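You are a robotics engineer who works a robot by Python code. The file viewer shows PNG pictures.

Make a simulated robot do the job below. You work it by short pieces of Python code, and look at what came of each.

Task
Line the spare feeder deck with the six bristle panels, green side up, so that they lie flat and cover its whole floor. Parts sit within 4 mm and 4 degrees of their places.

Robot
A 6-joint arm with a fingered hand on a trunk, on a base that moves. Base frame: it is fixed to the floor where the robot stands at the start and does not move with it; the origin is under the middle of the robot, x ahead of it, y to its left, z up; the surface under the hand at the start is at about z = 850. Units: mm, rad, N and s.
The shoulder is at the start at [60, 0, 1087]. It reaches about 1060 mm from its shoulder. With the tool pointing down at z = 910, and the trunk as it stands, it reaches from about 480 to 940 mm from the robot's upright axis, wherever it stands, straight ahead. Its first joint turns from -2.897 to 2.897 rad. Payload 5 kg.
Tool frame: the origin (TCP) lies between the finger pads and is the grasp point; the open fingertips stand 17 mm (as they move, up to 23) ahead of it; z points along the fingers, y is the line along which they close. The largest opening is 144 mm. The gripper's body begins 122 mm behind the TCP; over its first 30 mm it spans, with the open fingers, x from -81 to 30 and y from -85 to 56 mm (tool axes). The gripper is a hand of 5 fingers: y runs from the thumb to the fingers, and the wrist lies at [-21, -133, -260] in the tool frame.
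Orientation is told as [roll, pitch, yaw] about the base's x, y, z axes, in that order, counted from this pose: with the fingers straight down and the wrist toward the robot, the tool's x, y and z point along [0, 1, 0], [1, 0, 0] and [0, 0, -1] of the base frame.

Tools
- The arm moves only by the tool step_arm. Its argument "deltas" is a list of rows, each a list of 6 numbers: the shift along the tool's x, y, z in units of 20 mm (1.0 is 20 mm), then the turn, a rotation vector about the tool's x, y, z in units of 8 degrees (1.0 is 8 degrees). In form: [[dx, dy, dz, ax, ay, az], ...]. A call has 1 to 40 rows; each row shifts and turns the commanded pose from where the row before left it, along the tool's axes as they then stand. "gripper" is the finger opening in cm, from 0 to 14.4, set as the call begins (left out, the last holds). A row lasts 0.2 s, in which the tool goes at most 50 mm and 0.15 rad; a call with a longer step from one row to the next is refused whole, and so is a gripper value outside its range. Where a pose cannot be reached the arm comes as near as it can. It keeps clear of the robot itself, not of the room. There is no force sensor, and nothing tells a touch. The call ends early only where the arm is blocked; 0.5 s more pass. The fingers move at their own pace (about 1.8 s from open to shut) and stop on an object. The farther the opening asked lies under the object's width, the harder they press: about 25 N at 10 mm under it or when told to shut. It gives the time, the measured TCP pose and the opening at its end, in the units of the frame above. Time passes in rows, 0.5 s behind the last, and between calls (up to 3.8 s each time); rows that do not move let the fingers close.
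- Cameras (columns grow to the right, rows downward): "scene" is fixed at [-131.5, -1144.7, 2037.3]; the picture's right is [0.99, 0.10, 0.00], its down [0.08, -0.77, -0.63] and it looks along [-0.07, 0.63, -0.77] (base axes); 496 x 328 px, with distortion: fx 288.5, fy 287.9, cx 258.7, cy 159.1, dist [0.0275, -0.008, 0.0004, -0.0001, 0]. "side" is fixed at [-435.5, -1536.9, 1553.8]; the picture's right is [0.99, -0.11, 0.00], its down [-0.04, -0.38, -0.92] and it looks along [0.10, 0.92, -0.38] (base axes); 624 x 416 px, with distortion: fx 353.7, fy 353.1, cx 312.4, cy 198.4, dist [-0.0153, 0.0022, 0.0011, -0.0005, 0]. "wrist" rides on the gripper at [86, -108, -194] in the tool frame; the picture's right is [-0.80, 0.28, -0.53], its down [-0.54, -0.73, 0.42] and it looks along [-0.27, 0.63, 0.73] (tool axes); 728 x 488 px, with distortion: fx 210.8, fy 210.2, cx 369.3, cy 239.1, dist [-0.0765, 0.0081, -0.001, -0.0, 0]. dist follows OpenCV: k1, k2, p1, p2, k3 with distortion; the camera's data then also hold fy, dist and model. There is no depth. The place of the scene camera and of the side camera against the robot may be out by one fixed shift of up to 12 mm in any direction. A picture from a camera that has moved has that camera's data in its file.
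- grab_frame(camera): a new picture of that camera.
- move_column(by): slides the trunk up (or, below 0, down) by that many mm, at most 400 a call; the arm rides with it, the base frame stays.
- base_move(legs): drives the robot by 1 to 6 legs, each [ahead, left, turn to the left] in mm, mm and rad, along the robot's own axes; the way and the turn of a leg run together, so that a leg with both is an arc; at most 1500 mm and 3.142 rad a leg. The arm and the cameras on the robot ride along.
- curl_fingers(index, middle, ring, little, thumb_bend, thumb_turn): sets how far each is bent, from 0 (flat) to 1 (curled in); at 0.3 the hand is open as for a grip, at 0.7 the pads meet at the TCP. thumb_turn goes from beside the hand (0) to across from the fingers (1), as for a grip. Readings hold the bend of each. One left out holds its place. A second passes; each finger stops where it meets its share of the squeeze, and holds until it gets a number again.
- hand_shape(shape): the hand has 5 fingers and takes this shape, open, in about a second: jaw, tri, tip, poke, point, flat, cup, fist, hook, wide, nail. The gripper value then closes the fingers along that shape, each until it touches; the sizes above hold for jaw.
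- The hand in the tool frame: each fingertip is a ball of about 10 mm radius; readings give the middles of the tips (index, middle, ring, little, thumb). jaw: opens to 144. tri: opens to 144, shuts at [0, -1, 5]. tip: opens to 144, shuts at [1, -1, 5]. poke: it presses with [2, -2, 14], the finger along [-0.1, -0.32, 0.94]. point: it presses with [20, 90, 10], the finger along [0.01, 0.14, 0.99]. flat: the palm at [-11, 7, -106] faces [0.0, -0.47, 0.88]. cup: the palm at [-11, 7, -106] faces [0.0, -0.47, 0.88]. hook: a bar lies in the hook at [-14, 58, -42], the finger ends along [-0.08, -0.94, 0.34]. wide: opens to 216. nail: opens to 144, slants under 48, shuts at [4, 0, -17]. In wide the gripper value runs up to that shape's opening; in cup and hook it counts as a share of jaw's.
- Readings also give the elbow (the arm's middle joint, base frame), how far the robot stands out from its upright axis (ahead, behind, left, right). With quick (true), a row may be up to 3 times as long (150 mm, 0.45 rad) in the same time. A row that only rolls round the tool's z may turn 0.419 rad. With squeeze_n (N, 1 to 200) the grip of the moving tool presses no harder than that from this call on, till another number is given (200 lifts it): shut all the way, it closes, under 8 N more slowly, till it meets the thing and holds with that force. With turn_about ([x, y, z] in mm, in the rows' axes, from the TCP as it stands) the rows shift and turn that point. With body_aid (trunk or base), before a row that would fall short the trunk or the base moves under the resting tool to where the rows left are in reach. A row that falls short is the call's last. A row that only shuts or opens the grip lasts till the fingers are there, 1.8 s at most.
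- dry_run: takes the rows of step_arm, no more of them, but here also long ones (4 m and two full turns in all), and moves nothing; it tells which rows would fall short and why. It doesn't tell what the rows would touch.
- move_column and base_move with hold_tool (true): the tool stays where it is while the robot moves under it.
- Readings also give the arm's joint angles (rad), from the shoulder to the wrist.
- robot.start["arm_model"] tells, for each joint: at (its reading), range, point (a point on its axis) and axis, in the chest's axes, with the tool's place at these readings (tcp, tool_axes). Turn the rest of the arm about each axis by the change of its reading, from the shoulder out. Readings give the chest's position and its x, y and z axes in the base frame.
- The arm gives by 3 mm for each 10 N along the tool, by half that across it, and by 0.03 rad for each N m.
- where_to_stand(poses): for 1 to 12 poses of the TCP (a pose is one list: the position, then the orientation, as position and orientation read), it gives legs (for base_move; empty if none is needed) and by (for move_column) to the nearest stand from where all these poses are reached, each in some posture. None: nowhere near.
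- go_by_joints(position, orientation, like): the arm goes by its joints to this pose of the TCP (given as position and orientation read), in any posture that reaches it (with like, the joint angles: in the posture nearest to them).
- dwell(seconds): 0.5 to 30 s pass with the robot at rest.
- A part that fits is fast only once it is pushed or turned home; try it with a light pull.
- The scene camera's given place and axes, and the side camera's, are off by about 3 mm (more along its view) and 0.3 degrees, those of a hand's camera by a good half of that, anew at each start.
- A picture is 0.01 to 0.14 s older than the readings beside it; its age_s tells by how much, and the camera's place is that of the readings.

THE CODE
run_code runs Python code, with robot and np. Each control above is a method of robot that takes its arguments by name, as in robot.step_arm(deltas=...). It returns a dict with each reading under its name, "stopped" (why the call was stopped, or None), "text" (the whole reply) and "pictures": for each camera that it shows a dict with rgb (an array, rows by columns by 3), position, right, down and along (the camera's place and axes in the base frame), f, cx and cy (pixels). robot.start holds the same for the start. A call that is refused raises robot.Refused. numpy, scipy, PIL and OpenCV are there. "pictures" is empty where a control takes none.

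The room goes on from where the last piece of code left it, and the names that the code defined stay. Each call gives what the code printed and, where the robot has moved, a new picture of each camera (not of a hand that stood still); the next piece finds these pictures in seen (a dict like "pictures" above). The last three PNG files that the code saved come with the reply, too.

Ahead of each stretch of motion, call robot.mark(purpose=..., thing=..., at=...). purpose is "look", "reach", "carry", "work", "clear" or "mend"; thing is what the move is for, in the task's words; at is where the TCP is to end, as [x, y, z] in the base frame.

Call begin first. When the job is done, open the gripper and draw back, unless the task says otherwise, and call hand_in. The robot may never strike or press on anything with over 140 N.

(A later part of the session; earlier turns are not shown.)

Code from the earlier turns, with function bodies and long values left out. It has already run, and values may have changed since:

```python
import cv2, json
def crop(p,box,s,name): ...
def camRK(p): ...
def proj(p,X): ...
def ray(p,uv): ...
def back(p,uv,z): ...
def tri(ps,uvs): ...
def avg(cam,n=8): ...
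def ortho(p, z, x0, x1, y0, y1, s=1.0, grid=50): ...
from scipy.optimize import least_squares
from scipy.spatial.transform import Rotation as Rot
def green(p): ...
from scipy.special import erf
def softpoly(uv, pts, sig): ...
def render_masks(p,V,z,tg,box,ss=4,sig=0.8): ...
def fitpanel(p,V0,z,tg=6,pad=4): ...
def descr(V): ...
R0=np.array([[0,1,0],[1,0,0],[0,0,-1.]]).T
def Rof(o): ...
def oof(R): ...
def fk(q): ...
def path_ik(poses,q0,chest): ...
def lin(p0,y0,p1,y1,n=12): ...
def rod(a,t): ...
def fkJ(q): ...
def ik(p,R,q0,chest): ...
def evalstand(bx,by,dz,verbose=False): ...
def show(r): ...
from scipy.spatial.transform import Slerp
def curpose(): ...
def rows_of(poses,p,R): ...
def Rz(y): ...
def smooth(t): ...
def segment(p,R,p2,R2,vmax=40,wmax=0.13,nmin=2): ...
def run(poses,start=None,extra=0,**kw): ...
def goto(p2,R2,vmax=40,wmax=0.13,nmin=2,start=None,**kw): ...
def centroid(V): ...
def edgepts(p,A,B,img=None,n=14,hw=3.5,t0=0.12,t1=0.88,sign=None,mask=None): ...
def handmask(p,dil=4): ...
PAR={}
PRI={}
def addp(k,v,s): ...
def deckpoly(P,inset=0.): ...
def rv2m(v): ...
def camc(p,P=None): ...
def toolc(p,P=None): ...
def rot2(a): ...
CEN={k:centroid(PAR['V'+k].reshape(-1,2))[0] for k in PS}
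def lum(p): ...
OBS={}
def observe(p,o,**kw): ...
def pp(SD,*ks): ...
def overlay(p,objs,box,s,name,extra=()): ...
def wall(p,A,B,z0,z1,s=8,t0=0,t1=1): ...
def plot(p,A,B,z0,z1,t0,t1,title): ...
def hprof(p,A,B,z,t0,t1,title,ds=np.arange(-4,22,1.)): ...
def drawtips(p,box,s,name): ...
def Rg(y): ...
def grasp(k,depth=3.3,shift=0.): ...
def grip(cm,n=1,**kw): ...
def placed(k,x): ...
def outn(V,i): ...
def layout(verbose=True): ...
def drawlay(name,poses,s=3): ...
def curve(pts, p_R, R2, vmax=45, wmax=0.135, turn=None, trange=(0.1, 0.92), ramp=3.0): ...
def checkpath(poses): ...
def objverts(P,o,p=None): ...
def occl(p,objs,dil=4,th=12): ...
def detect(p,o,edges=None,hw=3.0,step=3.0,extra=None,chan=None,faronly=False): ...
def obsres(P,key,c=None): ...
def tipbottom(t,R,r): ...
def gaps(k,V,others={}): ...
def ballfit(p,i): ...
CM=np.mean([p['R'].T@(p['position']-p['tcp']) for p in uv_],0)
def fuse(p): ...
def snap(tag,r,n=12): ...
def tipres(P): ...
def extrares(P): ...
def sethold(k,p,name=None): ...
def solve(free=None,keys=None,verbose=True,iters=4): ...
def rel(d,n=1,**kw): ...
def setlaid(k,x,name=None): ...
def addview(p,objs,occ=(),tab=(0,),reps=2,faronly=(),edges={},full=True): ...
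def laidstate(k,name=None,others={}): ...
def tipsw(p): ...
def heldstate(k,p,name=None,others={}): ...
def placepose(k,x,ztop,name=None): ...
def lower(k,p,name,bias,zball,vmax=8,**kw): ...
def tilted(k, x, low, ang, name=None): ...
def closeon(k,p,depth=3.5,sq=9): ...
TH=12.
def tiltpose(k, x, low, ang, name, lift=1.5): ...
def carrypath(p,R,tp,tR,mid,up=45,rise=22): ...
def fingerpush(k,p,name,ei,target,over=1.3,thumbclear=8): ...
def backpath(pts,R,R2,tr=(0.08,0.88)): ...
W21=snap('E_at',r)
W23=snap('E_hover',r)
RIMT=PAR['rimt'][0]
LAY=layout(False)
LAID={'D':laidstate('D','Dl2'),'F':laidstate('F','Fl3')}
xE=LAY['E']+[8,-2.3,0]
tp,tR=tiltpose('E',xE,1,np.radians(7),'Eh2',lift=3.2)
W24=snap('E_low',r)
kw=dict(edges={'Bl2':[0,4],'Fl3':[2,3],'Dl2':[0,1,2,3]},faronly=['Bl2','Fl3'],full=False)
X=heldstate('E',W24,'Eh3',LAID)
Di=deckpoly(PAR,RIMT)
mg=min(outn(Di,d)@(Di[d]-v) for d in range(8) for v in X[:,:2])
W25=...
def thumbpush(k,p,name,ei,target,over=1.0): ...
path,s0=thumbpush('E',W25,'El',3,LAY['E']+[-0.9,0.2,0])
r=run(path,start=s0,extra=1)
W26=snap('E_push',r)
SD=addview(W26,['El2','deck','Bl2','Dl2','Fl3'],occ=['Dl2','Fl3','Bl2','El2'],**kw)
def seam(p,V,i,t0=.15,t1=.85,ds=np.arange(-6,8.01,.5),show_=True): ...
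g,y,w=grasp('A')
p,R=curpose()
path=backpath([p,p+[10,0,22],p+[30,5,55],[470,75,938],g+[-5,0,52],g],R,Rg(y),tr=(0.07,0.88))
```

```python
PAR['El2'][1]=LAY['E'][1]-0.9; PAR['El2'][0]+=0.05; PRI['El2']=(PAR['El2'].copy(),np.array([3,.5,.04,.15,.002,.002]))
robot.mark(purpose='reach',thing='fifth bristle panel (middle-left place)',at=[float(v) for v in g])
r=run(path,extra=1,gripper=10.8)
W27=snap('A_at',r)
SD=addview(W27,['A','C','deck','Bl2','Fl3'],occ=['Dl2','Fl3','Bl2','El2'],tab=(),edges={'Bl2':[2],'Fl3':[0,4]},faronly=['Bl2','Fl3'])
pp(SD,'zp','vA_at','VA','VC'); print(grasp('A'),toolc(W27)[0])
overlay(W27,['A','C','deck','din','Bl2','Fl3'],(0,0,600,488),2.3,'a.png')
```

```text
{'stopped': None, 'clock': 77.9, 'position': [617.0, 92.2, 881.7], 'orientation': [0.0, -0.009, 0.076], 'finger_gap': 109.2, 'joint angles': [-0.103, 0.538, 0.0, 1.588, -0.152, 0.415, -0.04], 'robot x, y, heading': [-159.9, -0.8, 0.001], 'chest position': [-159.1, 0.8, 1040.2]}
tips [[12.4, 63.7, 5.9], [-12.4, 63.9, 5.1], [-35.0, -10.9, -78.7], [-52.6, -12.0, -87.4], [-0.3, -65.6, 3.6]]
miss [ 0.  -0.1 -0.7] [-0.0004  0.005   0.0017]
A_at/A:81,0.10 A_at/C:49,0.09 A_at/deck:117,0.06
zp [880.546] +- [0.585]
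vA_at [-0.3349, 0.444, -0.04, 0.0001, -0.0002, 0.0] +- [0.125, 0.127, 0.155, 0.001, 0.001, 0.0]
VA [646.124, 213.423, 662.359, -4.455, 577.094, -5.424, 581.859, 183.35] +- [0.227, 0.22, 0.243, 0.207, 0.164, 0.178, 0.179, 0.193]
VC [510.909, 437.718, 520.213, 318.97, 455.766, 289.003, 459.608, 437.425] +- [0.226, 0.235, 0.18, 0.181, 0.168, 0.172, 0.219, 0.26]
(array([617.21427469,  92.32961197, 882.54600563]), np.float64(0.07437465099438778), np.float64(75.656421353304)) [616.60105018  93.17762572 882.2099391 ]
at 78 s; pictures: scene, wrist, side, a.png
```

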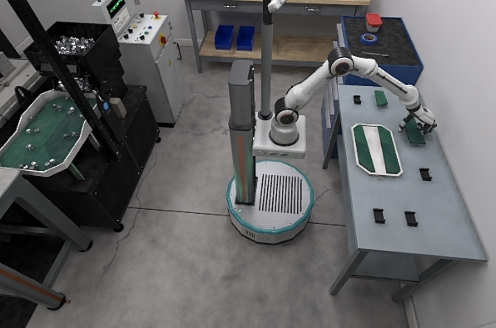

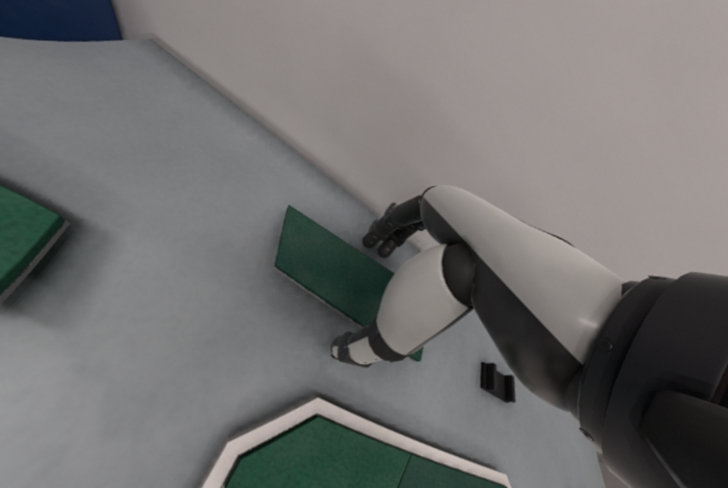

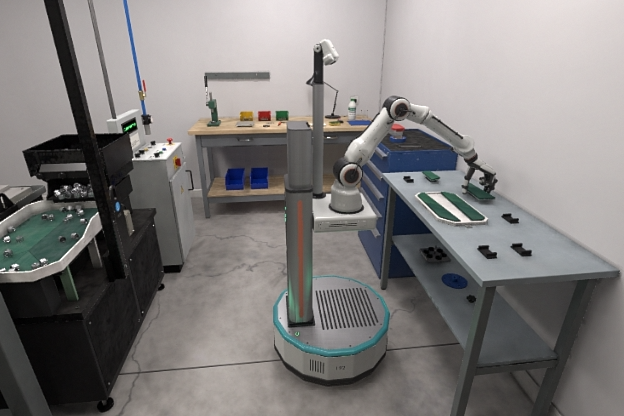

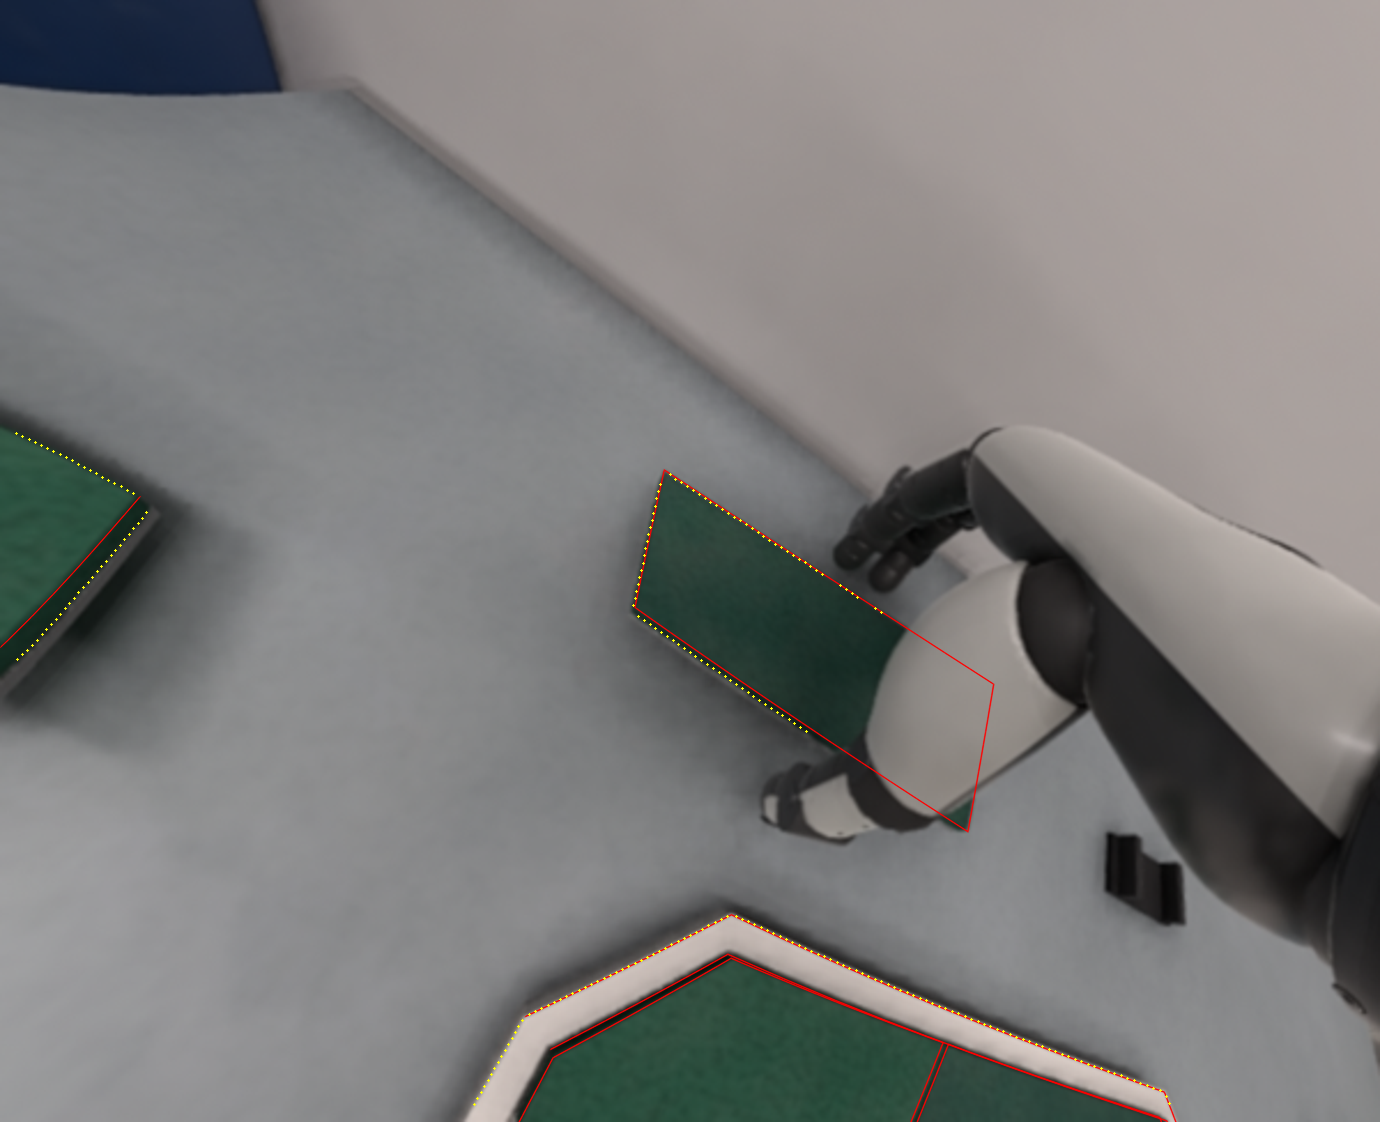

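```python
r=grip(5.9,squeeze_n=9)
W28=snap('A_grip',r); sethold('A',W27)
SD=addview(W28,['Ah','C','deck'],occ=['Dl2','Fl3','Bl2','El2','Ah'],tab=(),full=False); pp(SD,'Ah')
RIMT=PAR['rimt'][0]; LAY=layout(False)
LAID={}
for k,nm in (('D','Dl2'),('F','Fl3'),('B','Bl2'),('E','El2')): LAID[k]=laidstate(k,nm,LAID)
xA=LAY['A']+[0,-1.5,0]; gaps('A',placed('A',xA),LAID)
for a in (7,8,9):
    tp,tR=tiltpose('A',xA,1,np.radians(a),'Ah',lift=2.5); print(a,tp,np.round(tipbottom(tp,tR,W28['r']),1).tolist())
tp,tR=tiltpose('A',xA,1,np.radians(8),'Ah',lift=3)
p,R=toolc(W28); hp=tp+[0,0,14]
path=carrypath(p,R,hp,tR,(p+hp)/2+[-20,0,40],rise=26); checkpath(path)
print(np.round([np.r_[a,np.degrees(oof(b)[2])] for a,b in path[::3]]))
def lowest(k,name,t,R):
    h=PAR[name]; B=R@R0.T; Rb=B@Rot.from_euler('zyx',[h[5],h[4],h[3]]).as_matrix(); V=PAR['V'+k].reshape(-1,2)-CEN[k]
    return (t+B@h[:3]+np.c_[V,np.full(len(V),-TH)]@Rb.T)[:,2].min()
print(np.round([lowest('A','Ah',a,b) for a,b in path]))
print('max x of camera',max((a+b@CM)[0] for a,b in path),'wrist',max((a+b@[-21,-133,-260])[0] for a,b in path))
```

```text
{'stopped': None, 'clock': 79.4, 'position': [617.0, 92.1, 881.6], 'orientation': [0.0, -0.009, 0.076], 'finger_gap': 70.9, 'joint angles': [-0.103, 0.538, 0.0, 1.588, -0.154, 0.414, -0.037], 'robot x, y, heading': [-159.9, -0.8, 0.001], 'chest position': [-159.2, 0.8, 1040.1]}
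tips [[12.1, 44.0, 5.7], [-11.5, 44.8, 5.4], [-34.3, -10.2, -84.3], [-50.4, -8.6, -94.5], [0.4, -49.3, 3.6]]
A_grip/Ah:69,0.08 A_grip/C:49,0.08 A_grip/deck:117,0.06
Ah [-1.164, -3.297, -1.832, -0.003, 0.009, -0.075] +- [0.274, 0.161, 0.372, 0.006, 0.006, 0.004]
D laid off nominal [-0.747 -0.36  -0.003] [-0.072  0.003 -0.001]
D gaps: rim2 [0.3 0.3] | rim3 [ 0.  -0.1] | rim4 [0.1 0.6]
F laid off nominal [0.522 0.613 0.007] [ 0.005 -0.    -0.   ]
F gaps: rim0 [ 0.5 -0.1] | rim6 [1.  0.9] | rim7 [1.  0.3]
B laid off nominal [ 0.773  0.197 -0.   ] [ 0.026  0.001 -0.001]
B gaps: rim0 [-0.2  0.3] | rim1 [0.7 1. ] | rim2 [1.3 1.5] | F [2.9 2.6]
E laid off nominal [-0.861 -1.041 -0.003] [-0.056  0.    -0.001]
E gaps: rim4 [-0.1  0.3] | rim5 [0.9 1. ] | rim6 [1.9 2.4] | D [0.8 0.8]
A gaps: rim6 [2.5 2.1] | D [2.5 2.5] | E [2.5 2.8] | F [2.4 2. ] | B [2.6 2.5]
7 [390.00219582  24.63939097 886.32586078] [[347.0, 8.8, 873.0], [344.4, 32.1, 870.3], [439.2, 27.4, 871.9]]
8 [390.00219582  25.10370283 888.00048211] [[347.0, 9.2, 874.9], [344.4, 32.5, 871.9], [439.2, 27.7, 873.6]]
9 [390.00219582  25.59717015 889.66674502] [[347.0, 9.6, 876.8], [344.4, 32.8, 873.4], [439.2, 28.2, 875.2]]
rows 30 min [-0.34  0.36  1.28 -1.15  0.43 -0.05] max [-0.1   0.66  1.73 -0.16  2.35  2.47] step 0.29 err 0.0
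every row is in reach
fingertips at the last pose, as now bent (base frame): [[346.0, 10.0, 898.0], [344.0, 34.0, 896.0], [397.0, 74.0, 981.0], [396.0, 91.0, 988.0], [438.0, 29.0, 897.0]]
[[ 616.   93.  890.    4.]
 [ 584.   85.  924.   -7.]
 [ 557.   78.  929.  -28.]
 [ 534.   72.  930.  -49.]
 [ 513.   66.  931.  -70.]
 [ 493.   61.  931.  -91.]
 [ 472.   54.  931. -112.]
 [ 451.   47.  931. -134.]
 [ 427.   39.  930. -155.]
 [ 400.   29.  921. -174.]]
[876. 896. 906. 910. 912. 913. 913. 913. 913. 912. 912. 912. 911. 911.
 911. 910. 910. 909. 909. 908. 907. 907. 906. 905. 904. 902. 899. 894.
 882. 875.]
max x of camera 578.8151165681054 wrist 532.0599701896192
at 79 s; pictures: scene, wrist, side
```

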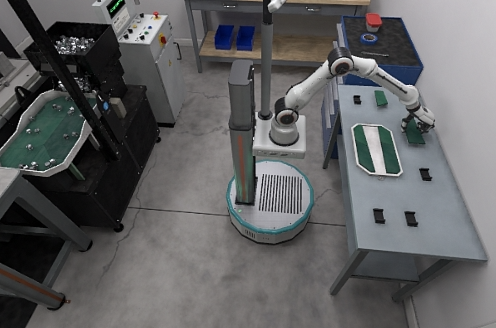

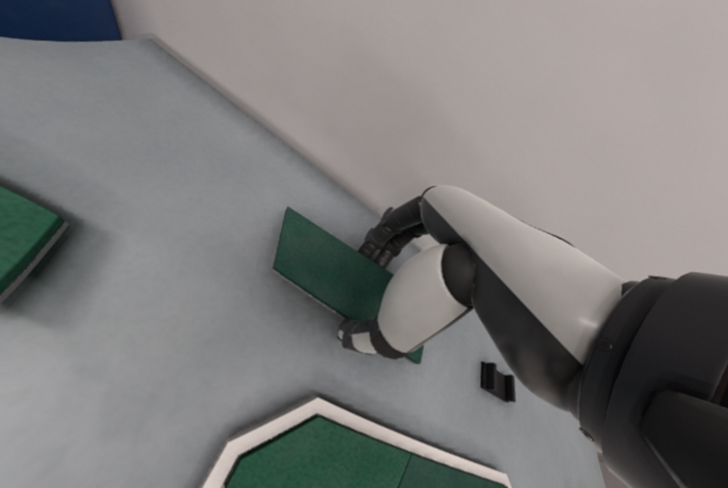

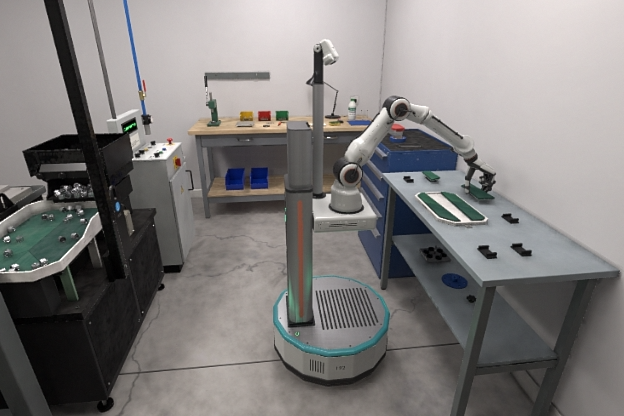

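```python
robot.mark(purpose='carry',thing='fifth bristle panel to the middle-left of the deck',at=[float(v) for v in tp])
r=run(path,start=(p,R),extra=1)
W29=snap('A_hover',r); sethold('A',W27,'Ah2'); PAR['Ah2']=PAR['Ah'].copy()
OCC=['Dl2','Fl3','Bl2','El2']
kw=dict(edges={'Bl2':[0,4],'Fl3':[2,3],'Dl2':[0,1,2,3]},faronly=['Bl2','Fl3'])
SD=addview(W29,['Ah2','deck','Bl2','Dl2'],occ=OCC+['Ah2'],full=False,**kw)
pp(SD,'Ah','Ah2','vA_hover')
for k,nm in (('D','Dl2'),('B','Bl2')): LAID[k]=laidstate(k,nm,LAID)
X=heldstate('A',W29,'Ah2',LAID)
overlay(W29,['Ah2','deck','din','Fl3','Dl2','Bl2','El2'],(80,130,480,460),3.5,'a.png')
```

```text
{'stopped': None, 'clock': 85.8, 'position': [390.5, 25.3, 902.7], 'orientation': [0.144, -0.018, -3.066], 'finger_gap': 69.8, 'joint angles': [-0.147, 0.642, 0.0, 1.384, -0.871, 2.239, 2.47], 'robot x, y, heading': [-159.9, -0.8, 0.001], 'chest position': [-159.3, 0.8, 1040.2]}
tips [[12.3, 43.2, 6.0], [-11.9, 44.0, 5.7], [-35.4, -7.5, -93.5], [-52.1, -8.3, -100.6], [0.3, -50.3, 4.1]]
miss [0.5 0.2 0.2] [-0.0016 -0.001   0.0035]
A_hover/Ah2:44,0.13 A_hover/deck:190,0.08 A_hover/Bl2:78,0.09 A_hover/Dl2:86,0.09 A_hover/tab:113,0.09
Ah [-1.164, -3.297, -1.832, -0.003, 0.009, -0.075] +- 
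Ah2 [-1.802, -3.17, -1.857, -0.004, 0.008, -0.068] +- [0.318, 0.169, 0.395, 0.008, 0.008, 0.005]
vA_hover [-0.889, -0.2973, -0.0193, -0.0003, 0.0002, -0.0006] +- [0.1, 0.13, 0.136, 0.001, 0.001, 0.001]
D laid off nominal [-0.763  0.103 -0.005] [-0.011 -0.    -0.   ]
D gaps: rim2 [0.7 0.7] | rim3 [0.2 0.2] | rim4 [-0.   0.8] | E [0.4 0.3]
B laid off nominal [ 0.76   0.291 -0.   ] [-0.002 -0.     0.   ]
B gaps: rim0 [-0.3  0.4] | rim1 [0.8 1.1] | rim2 [1.4 1.6] | F [2.9 2.5]
A off nominal [0.418 0.607 0.009] top z [917.1 886.7 886.5 912.9] tip bottoms [888.7 885.6 887.2]
A gaps: rim6 [1.8 0.6] | D [3.6 4.2] | E [2.1 4.1] | F [1.7 2.4] | B [1.5 1.8]
at 86 s; pictures: scene, wrist, side, a.png
```

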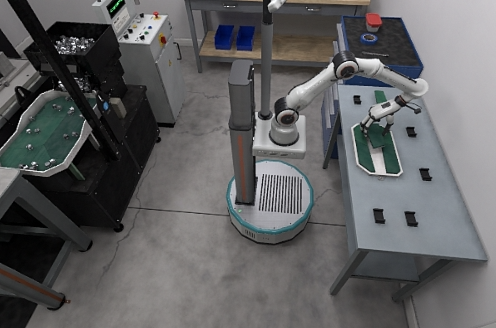

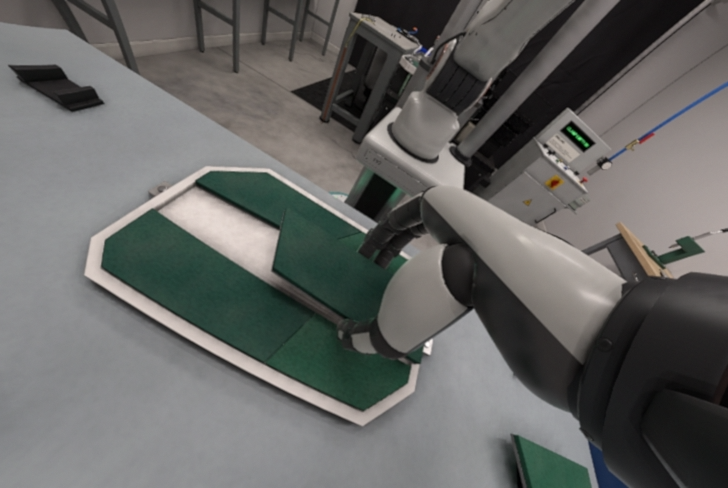

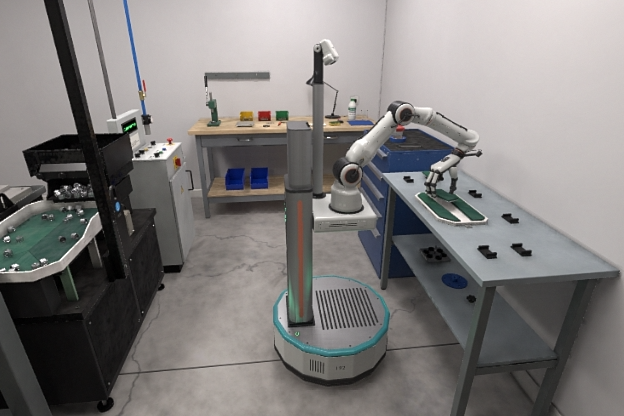

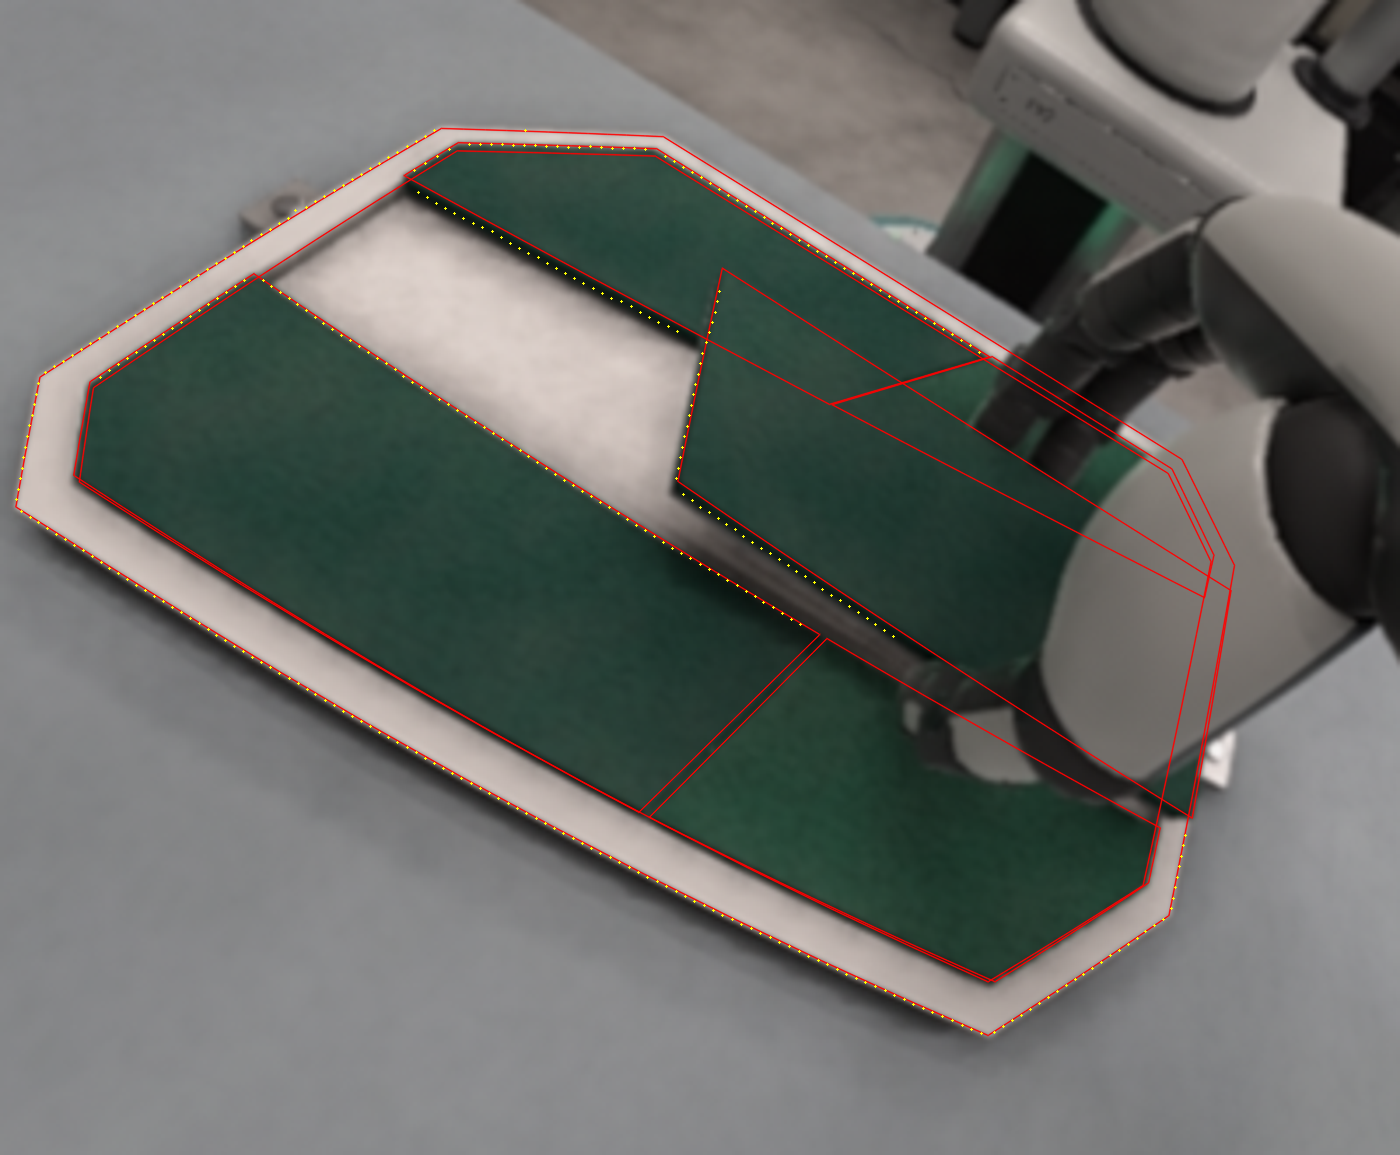

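```python
xA=LAY['A']+[0.1,-1.7,0.002]
tp,tR=tiltpose('A',xA,1,np.radians(8),'Ah2',lift=2.8); print(np.round(tipbottom(tp,tR,W29['r']),1))
r=goto(tp,tR,start=toolc(W29),vmax=7,extra=1,squeeze_n=5)
W30=snap('A_low',r); sethold('A',W27,'Ah3'); PAR['Ah3']=PAR['Ah2'].copy()
SD=addview(W30,['Ah3','deck','Bl2','Dl2'],occ=OCC+['Ah3'],full=False,**kw); pp(SD,'Ah3')
X=heldstate('A',W30,'Ah3',LAID)
overlay(W30,['Ah3','deck','din','Fl3','Dl2','Bl2','El2'],(200,170,480,420),4.5,'a.png'); crop(W30,(200,170,480,420),4.5,'b.png')
```

```text
[[347.2   9.1 874.9]
 [344.7  33.  871.8]
 [439.6  27.5 873.4]]
{'stopped': None, 'clock': 87.0, 'position': [389.7, 26.5, 890.3], 'orientation': [0.144, -0.017, -3.075], 'finger_gap': 71.1, 'joint angles': [-0.147, 0.654, 0.0, 1.396, -0.841, 2.201, 2.501], 'robot x, y, heading': [-159.9, -0.8, 0.001], 'chest position': [-159.6, 0.7, 1040.2]}
tips [[12.3, 43.2, 6.0], [-13.5, 43.8, 5.2], [-36.6, -5.5, -91.7], [-53.0, -8.0, -99.2], [1.6, -49.6, 4.6]]
miss [0.3 1.5 2. ] [-0.0008 -0.0007 -0.0009]
A_low/Ah3:42,0.15 A_low/deck:202,0.06 A_low/Bl2:83,0.09 A_low/Dl2:91,0.07 A_low/tab:119,0.09
Ah3 [-1.961, -2.894, -1.861, -0.003, 0.008, -0.071] +- [0.334, 0.178, 0.395, 0.008, 0.008, 0.005]
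A off nominal [-0.64   1.578 -0.002] top z [905.2 874.8 874.8 901.1] tip bottoms [876.8 873.9 875.1]
A gaps: rim6 [0.3 0. ] | D [1.8 1.9] | E [2.2 2.3] | F [3.2 2.4] | B [3.6 3.3]
at 87 s; pictures: scene, wrist, side, a.png, b.png
```

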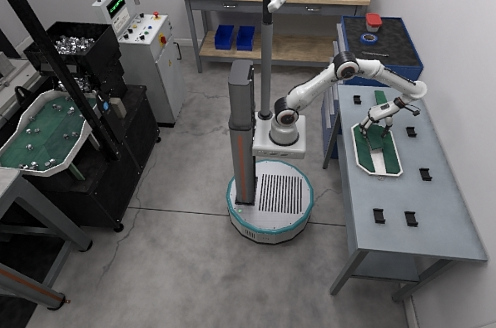

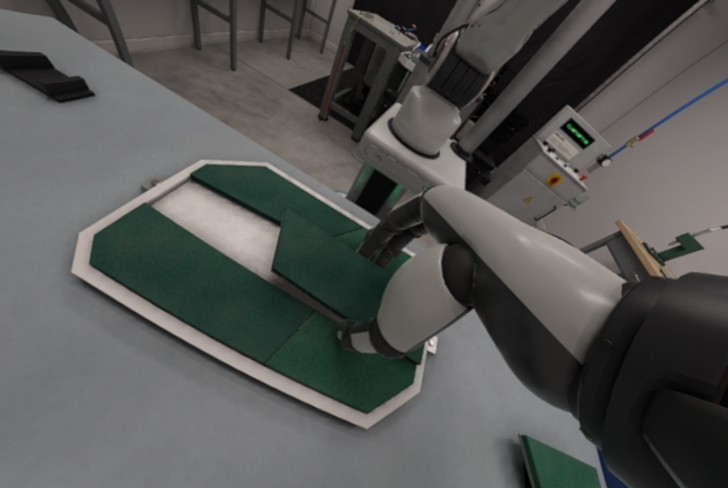

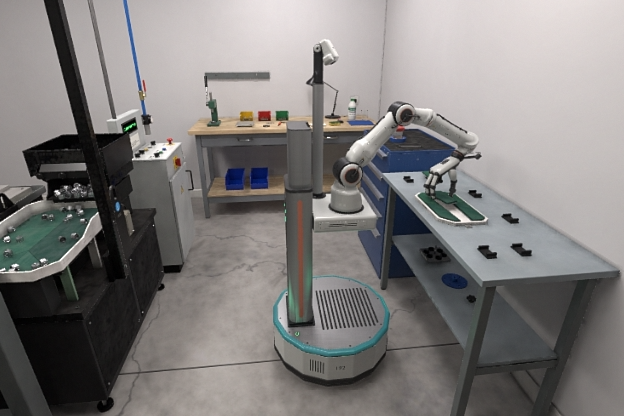

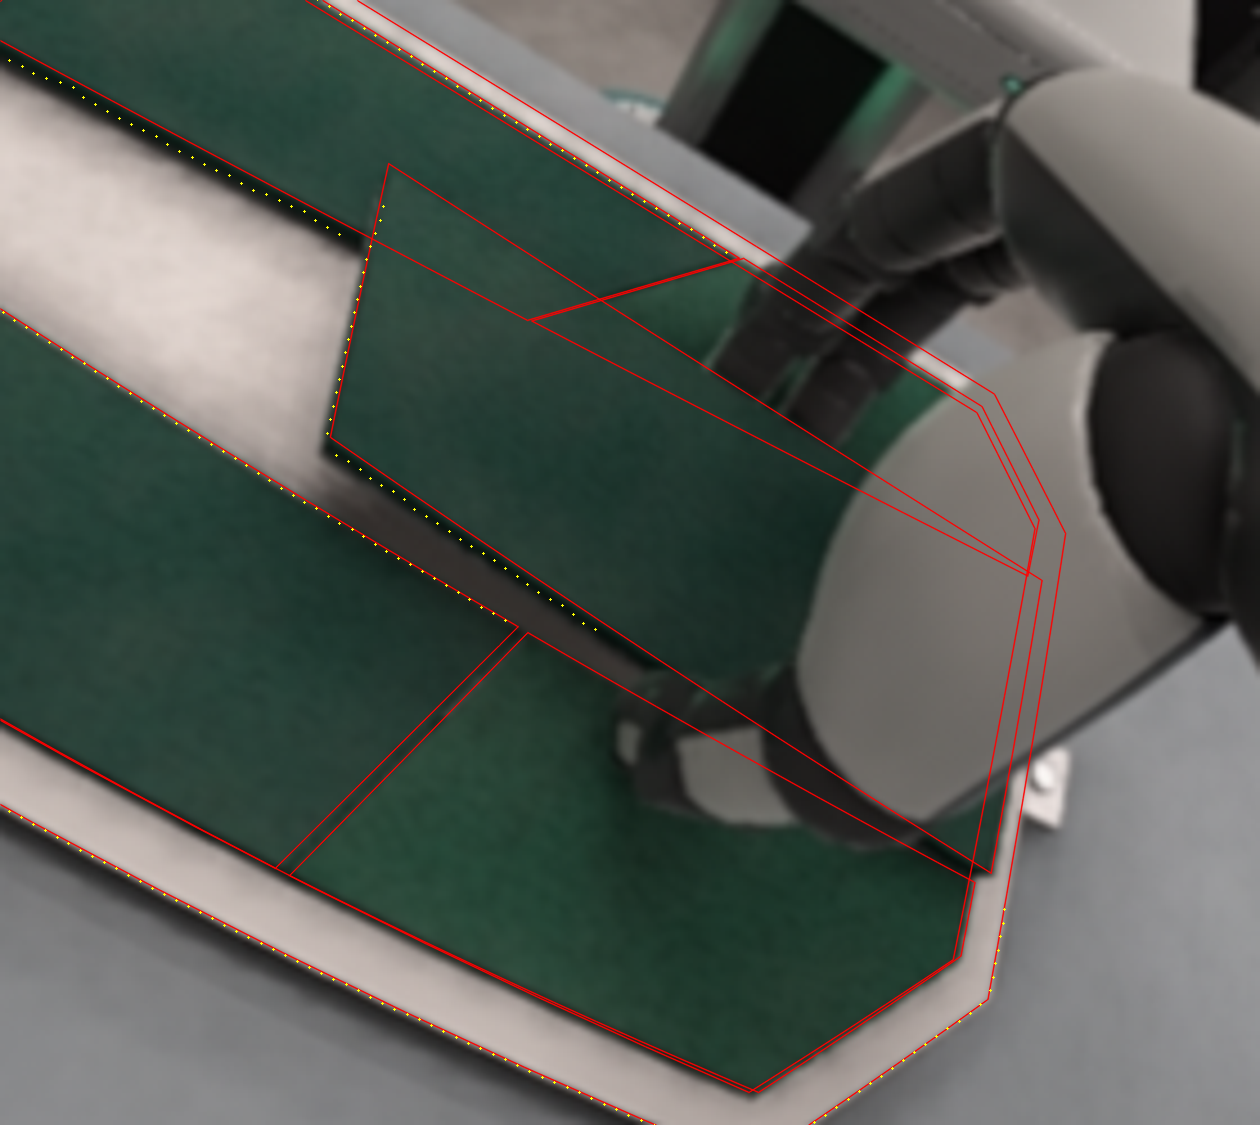

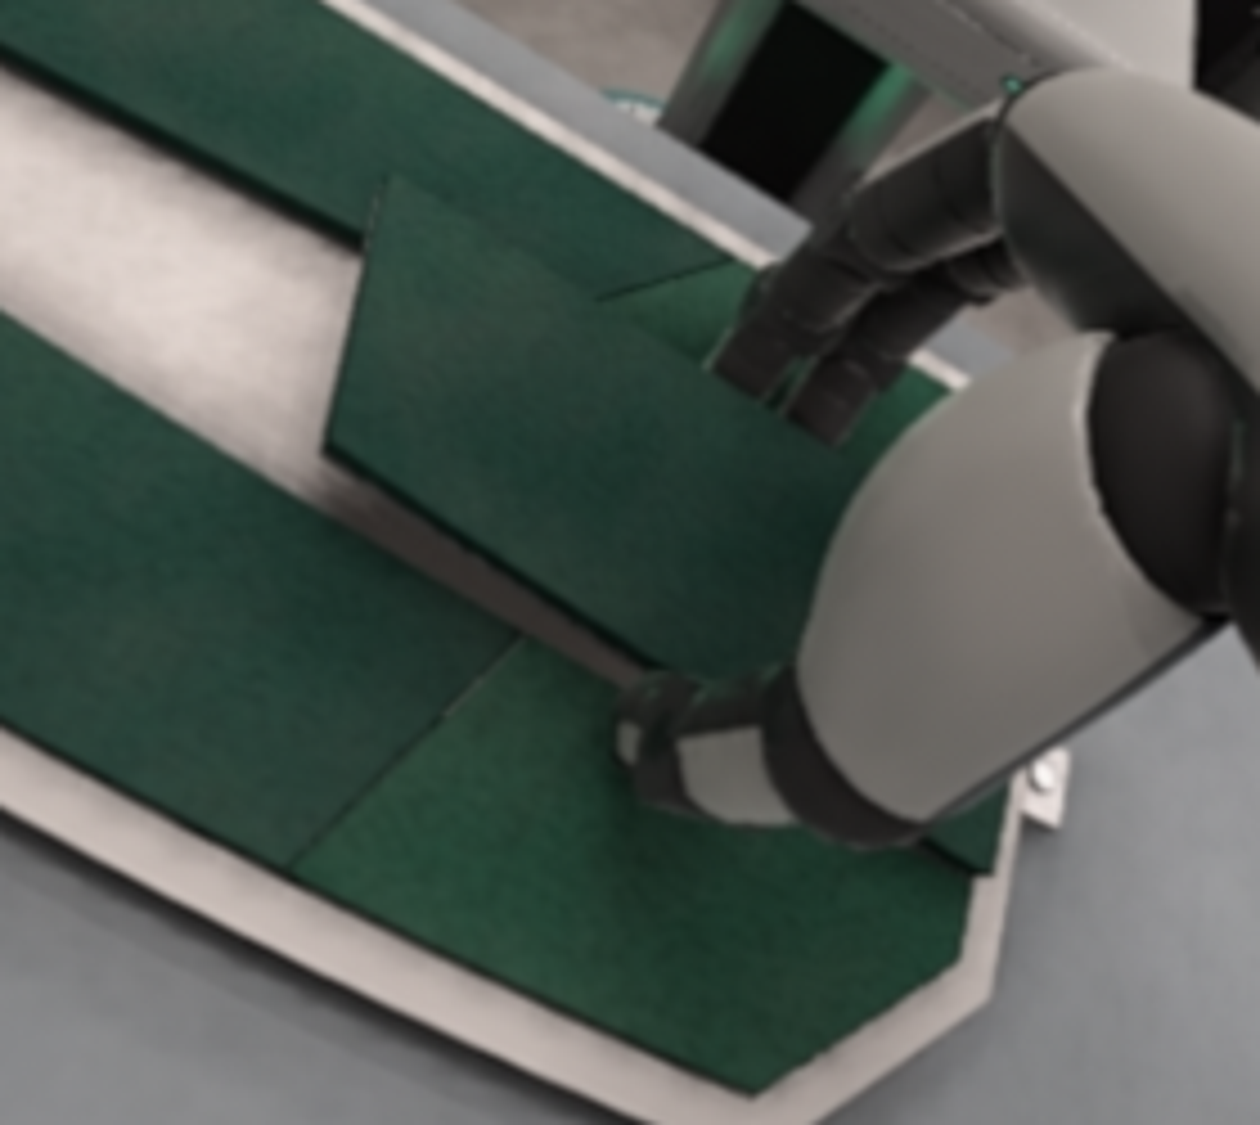

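```python
r=rel([0.9,-0.5,-1.0],extra=1)
r=grip(9.4)
W31=snap('A_rel',r); setlaid('A',LAY['A']+[0,-1,0])
overlay(W31,['Al','deck','din','Fl3','Dl2','Bl2','El2'],(200,170,480,420),4.5,'a.png'); crop(W31,(200,170,480,420),4.5,'b.png')
crop(avg('side',8),(400,170,510,240),10,'c.png')
```

```text
{'stopped': None, 'clock': 87.9, 'position': [389.9, 24.9, 889.3], 'orientation': [0.142, -0.018, -3.077], 'finger_gap': 71.1, 'joint angles': [-0.147, 0.658, 0.0, 1.391, -0.843, 2.204, 2.498], 'robot x, y, heading': [-159.9, -0.8, 0.001], 'chest position': [-159.7, 0.8, 1040.2]}
tips [[13.1, 44.4, 6.0], [-11.5, 44.1, 5.5], [-35.2, -7.0, -90.6], [-53.0, -8.0, -99.2], [1.0, -49.3, 4.2]]
miss [-0.7 -1.1  0. ] [ 0.0019  0.0011 -0.002 ]
{'stopped': None, 'clock': 90.6, 'position': [389.6, 24.6, 889.5], 'orientation': [0.141, -0.024, -3.075], 'finger_gap': 93.0, 'joint angles': [-0.145, 0.661, 0.0, 1.386, -0.85, 2.215, 2.491], 'robot x, y, heading': [-160.0, -0.8, 0.001], 'chest position': [-159.8, 0.8, 1040.2]}
tips [[11.6, 57.0, 5.8], [-11.9, 56.9, 4.8], [-34.6, -10.8, -78.4], [-50.7, -11.6, -89.2], [0.3, -56.9, 4.0]]
at 91 s; pictures: scene, wrist, side, a.png, b.png, c.png
```

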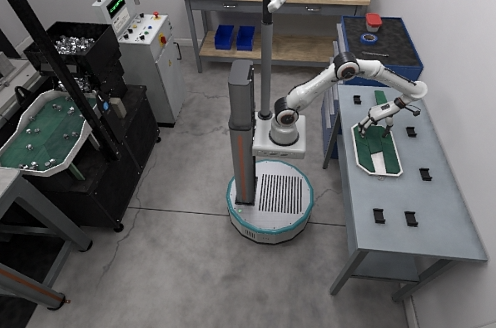

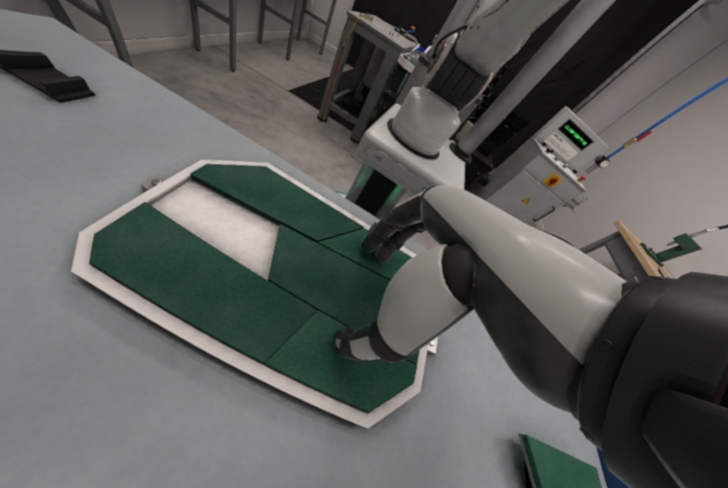

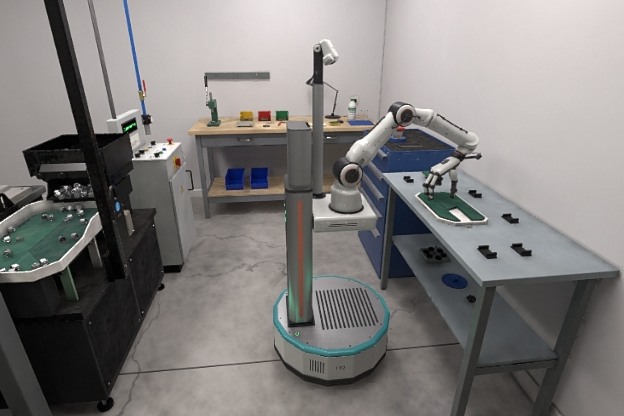

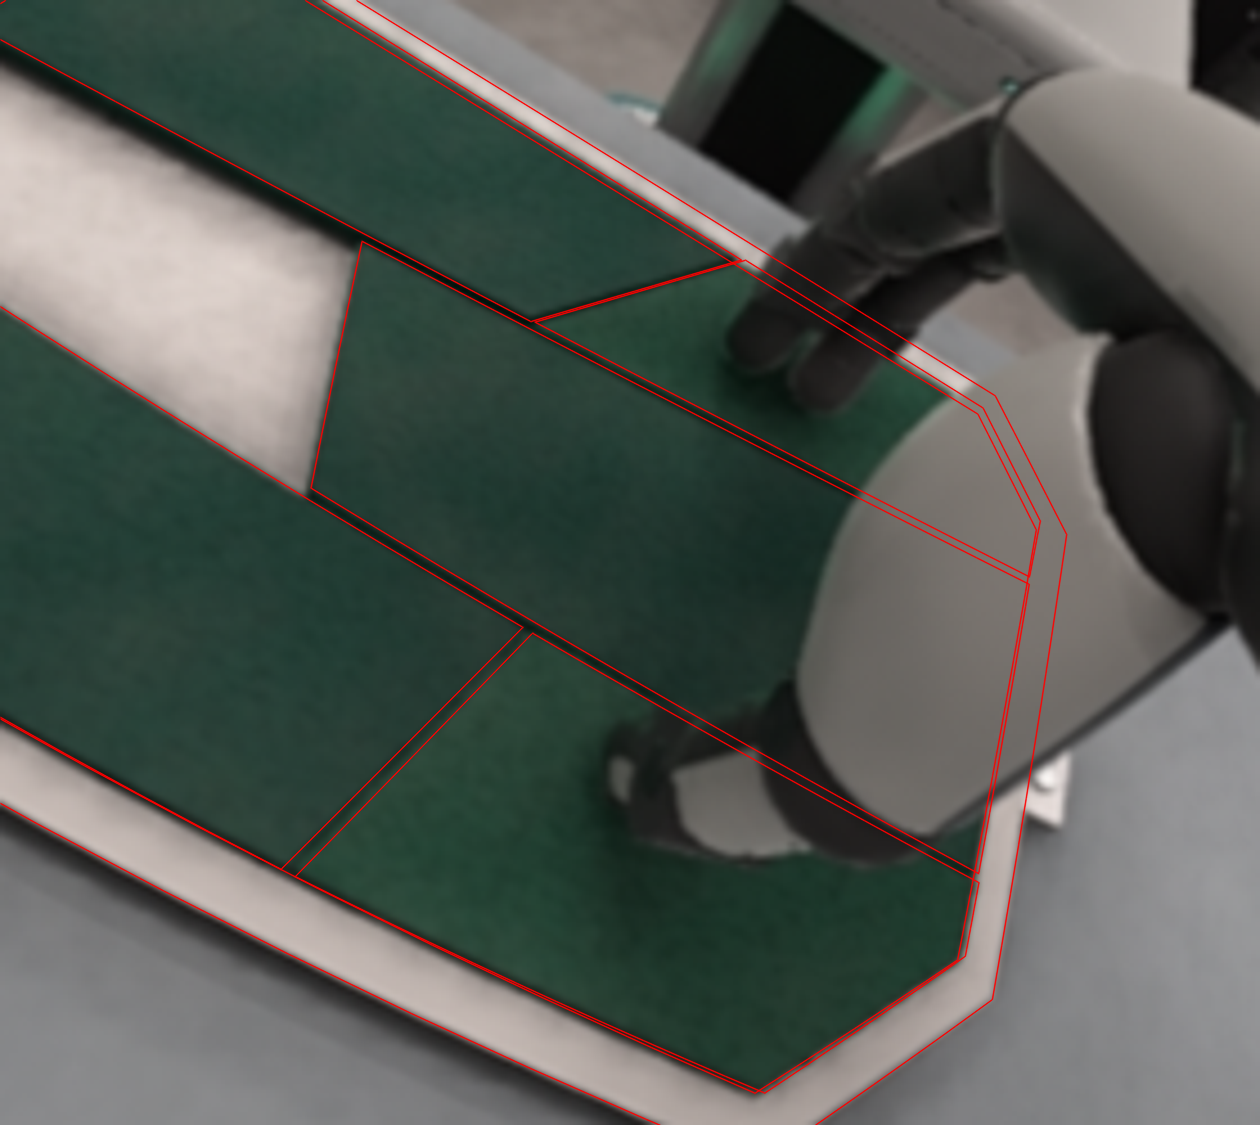

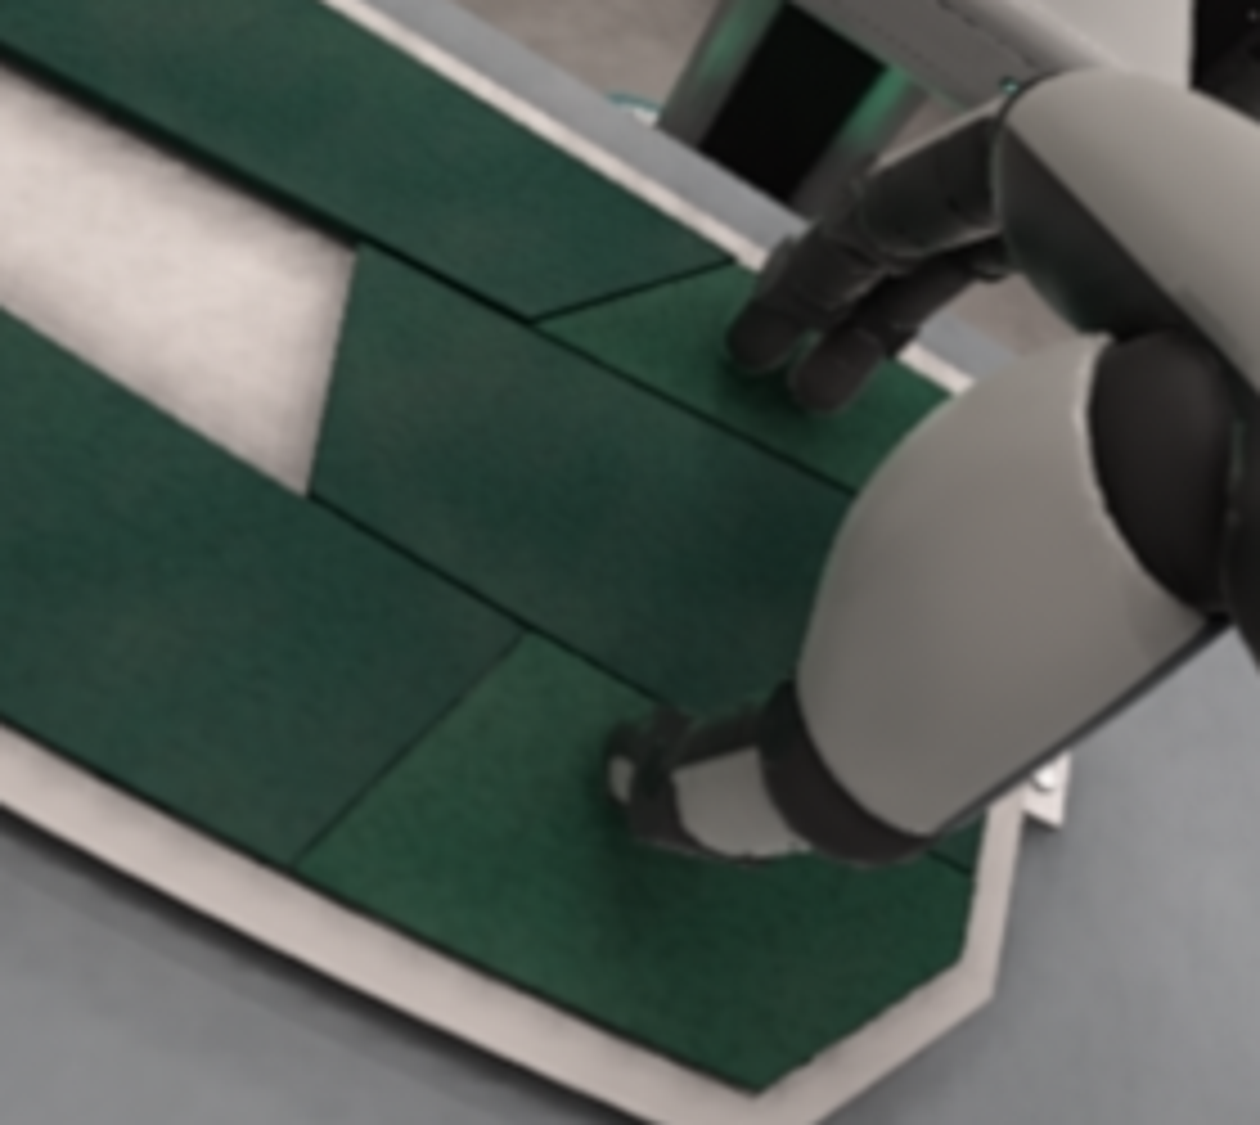

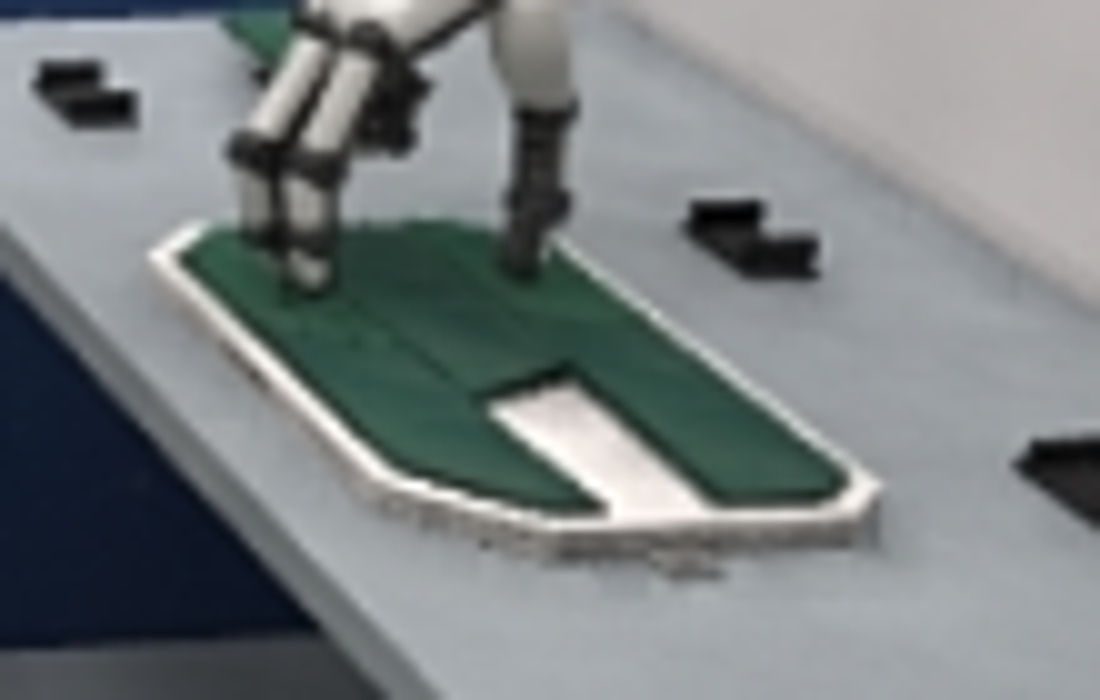

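```python
kw['edges']['Al']=[3]
PRI['Al']=(PAR['Al'].copy(),np.array([.5,3,.004,.15,.002,.002]))
SD=addview(W31,['Al','deck','Bl2','Dl2'],occ=OCC+['Al'],full=False,**kw); pp(SD,'Al')
for k,nm in (('D','Dl2'),('B','Bl2')): LAID[k]=laidstate(k,nm,LAID)
LAID['A']=laidstate('A','Al',LAID)
seam(W31,LAID['A'],0,.7,.95);seam(W31,LAID['A'][::-1],2,.02,.45); seam(W31,LAID['A'],2,.7,.95)
gaps('C',placed('C',LAY['C']),LAID)
def gprof(p,V,i,ds=np.arange(-4,6,.5),t0=.2,t1=.8):
    c=camc(p); A,B=V[i],V[(i+1)%len(V)]; n=outn(V,i); ts=np.linspace(t0,t1,80)
    X=np.zeros((len(ds),80,3)); X[...,:2]=A+(B-A)*ts[:,None]+ds[:,None,None]*n; X[...,2]=PAR['zl'][0]
    uv=proj(c,X).astype(np.float32); pr=cv2.remap(p['rgbf'],uv[...,0],uv[...,1],cv2.INTER_CUBIC).mean(1); print(' '.join(f"{d}:{v.mean():.0f}/{v[1]-.65*v[0]-.35*v[2]:.0f}" for d,v in zip(ds,pr)))
gprof(W31,LAID['A'],3); gprof(W31,LAID['B'],0,t0=.1,t1=.4)
```

```text
A_rel/Al:17,0.04 A_rel/deck:202,0.06 A_rel/Bl2:67,0.08 A_rel/Dl2:92,0.09 A_rel/tab:122,0.12
Al [390.909, 25.639, 3.141, 0.0, -0.0, 0.0] +- [0.498, 0.327, 0.003, 0.15, 0.002, 0.002]
D laid off nominal [-0.69  -0.211 -0.004] [0.004 0.    0.   ]
D gaps: rim2 [0.4 0.4] | rim3 [0.1 0.1] | rim4 [0.1 0.8] | E [0.6 0.6]
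B laid off nominal [ 0.707  0.197 -0.001] [-0.002 -0.     0.   ]
B gaps: rim0 [-0.3  0.5] | rim1 [0.7 1.1] | rim2 [1.3 1.5] | F [3.  2.5]
A laid off nominal [ 6.000e-03 -1.444e+00  1.000e-03] [ 0. -0.  0.]
A gaps: rim6 [2.5 2. ] | D [2.4 2.5] | E [2.4 2.8] | F [2.4 2. ] | B [2.5 2.5]
seam centre 0.51 mm outside the edge, sigma 1.28, dark width ~0.06
seam centre 0.28 mm outside the edge, sigma 1.32, dark width ~0.38
seam centre 1.53 mm outside the edge, sigma 0.90, dark width ~1.47
C gaps: rim2 [0.8 0.8] | D [2.5 3.1] | B [2.8 2.4] | A [0.4 0.2]
-4.0:58/19 -3.5:58/19 -3.0:57/19 -2.5:56/18 -2.0:55/16 -1.5:56/14 -1.0:63/11 -0.5:76/8 0.0:96/5 0.5:116/2 1.0:132/-1 1.5:142/-2 2.0:146/-4 2.5:149/-4 3.0:151/-5 3.5:155/-5 4.0:158/-5 4.5:162/-5 5.0:166/-5 5.5:168/-5
-4.0:61/20 -3.5:61/20 -3.0:61/20 -2.5:59/19 -2.0:58/18 -1.5:60/15 -1.0:70/12 -0.5:91/8 0.0:118/5 0.5:143/1 1.0:159/-1 1.5:167/-3 2.0:169/-4 2.5:169/-5 3.0:170/-5 3.5:171/-5 4.0:173/-5 4.5:175/-5 5.0:177/-5 5.5:178/-5
at 91 s; pictures: none, as the robot has not moved
```

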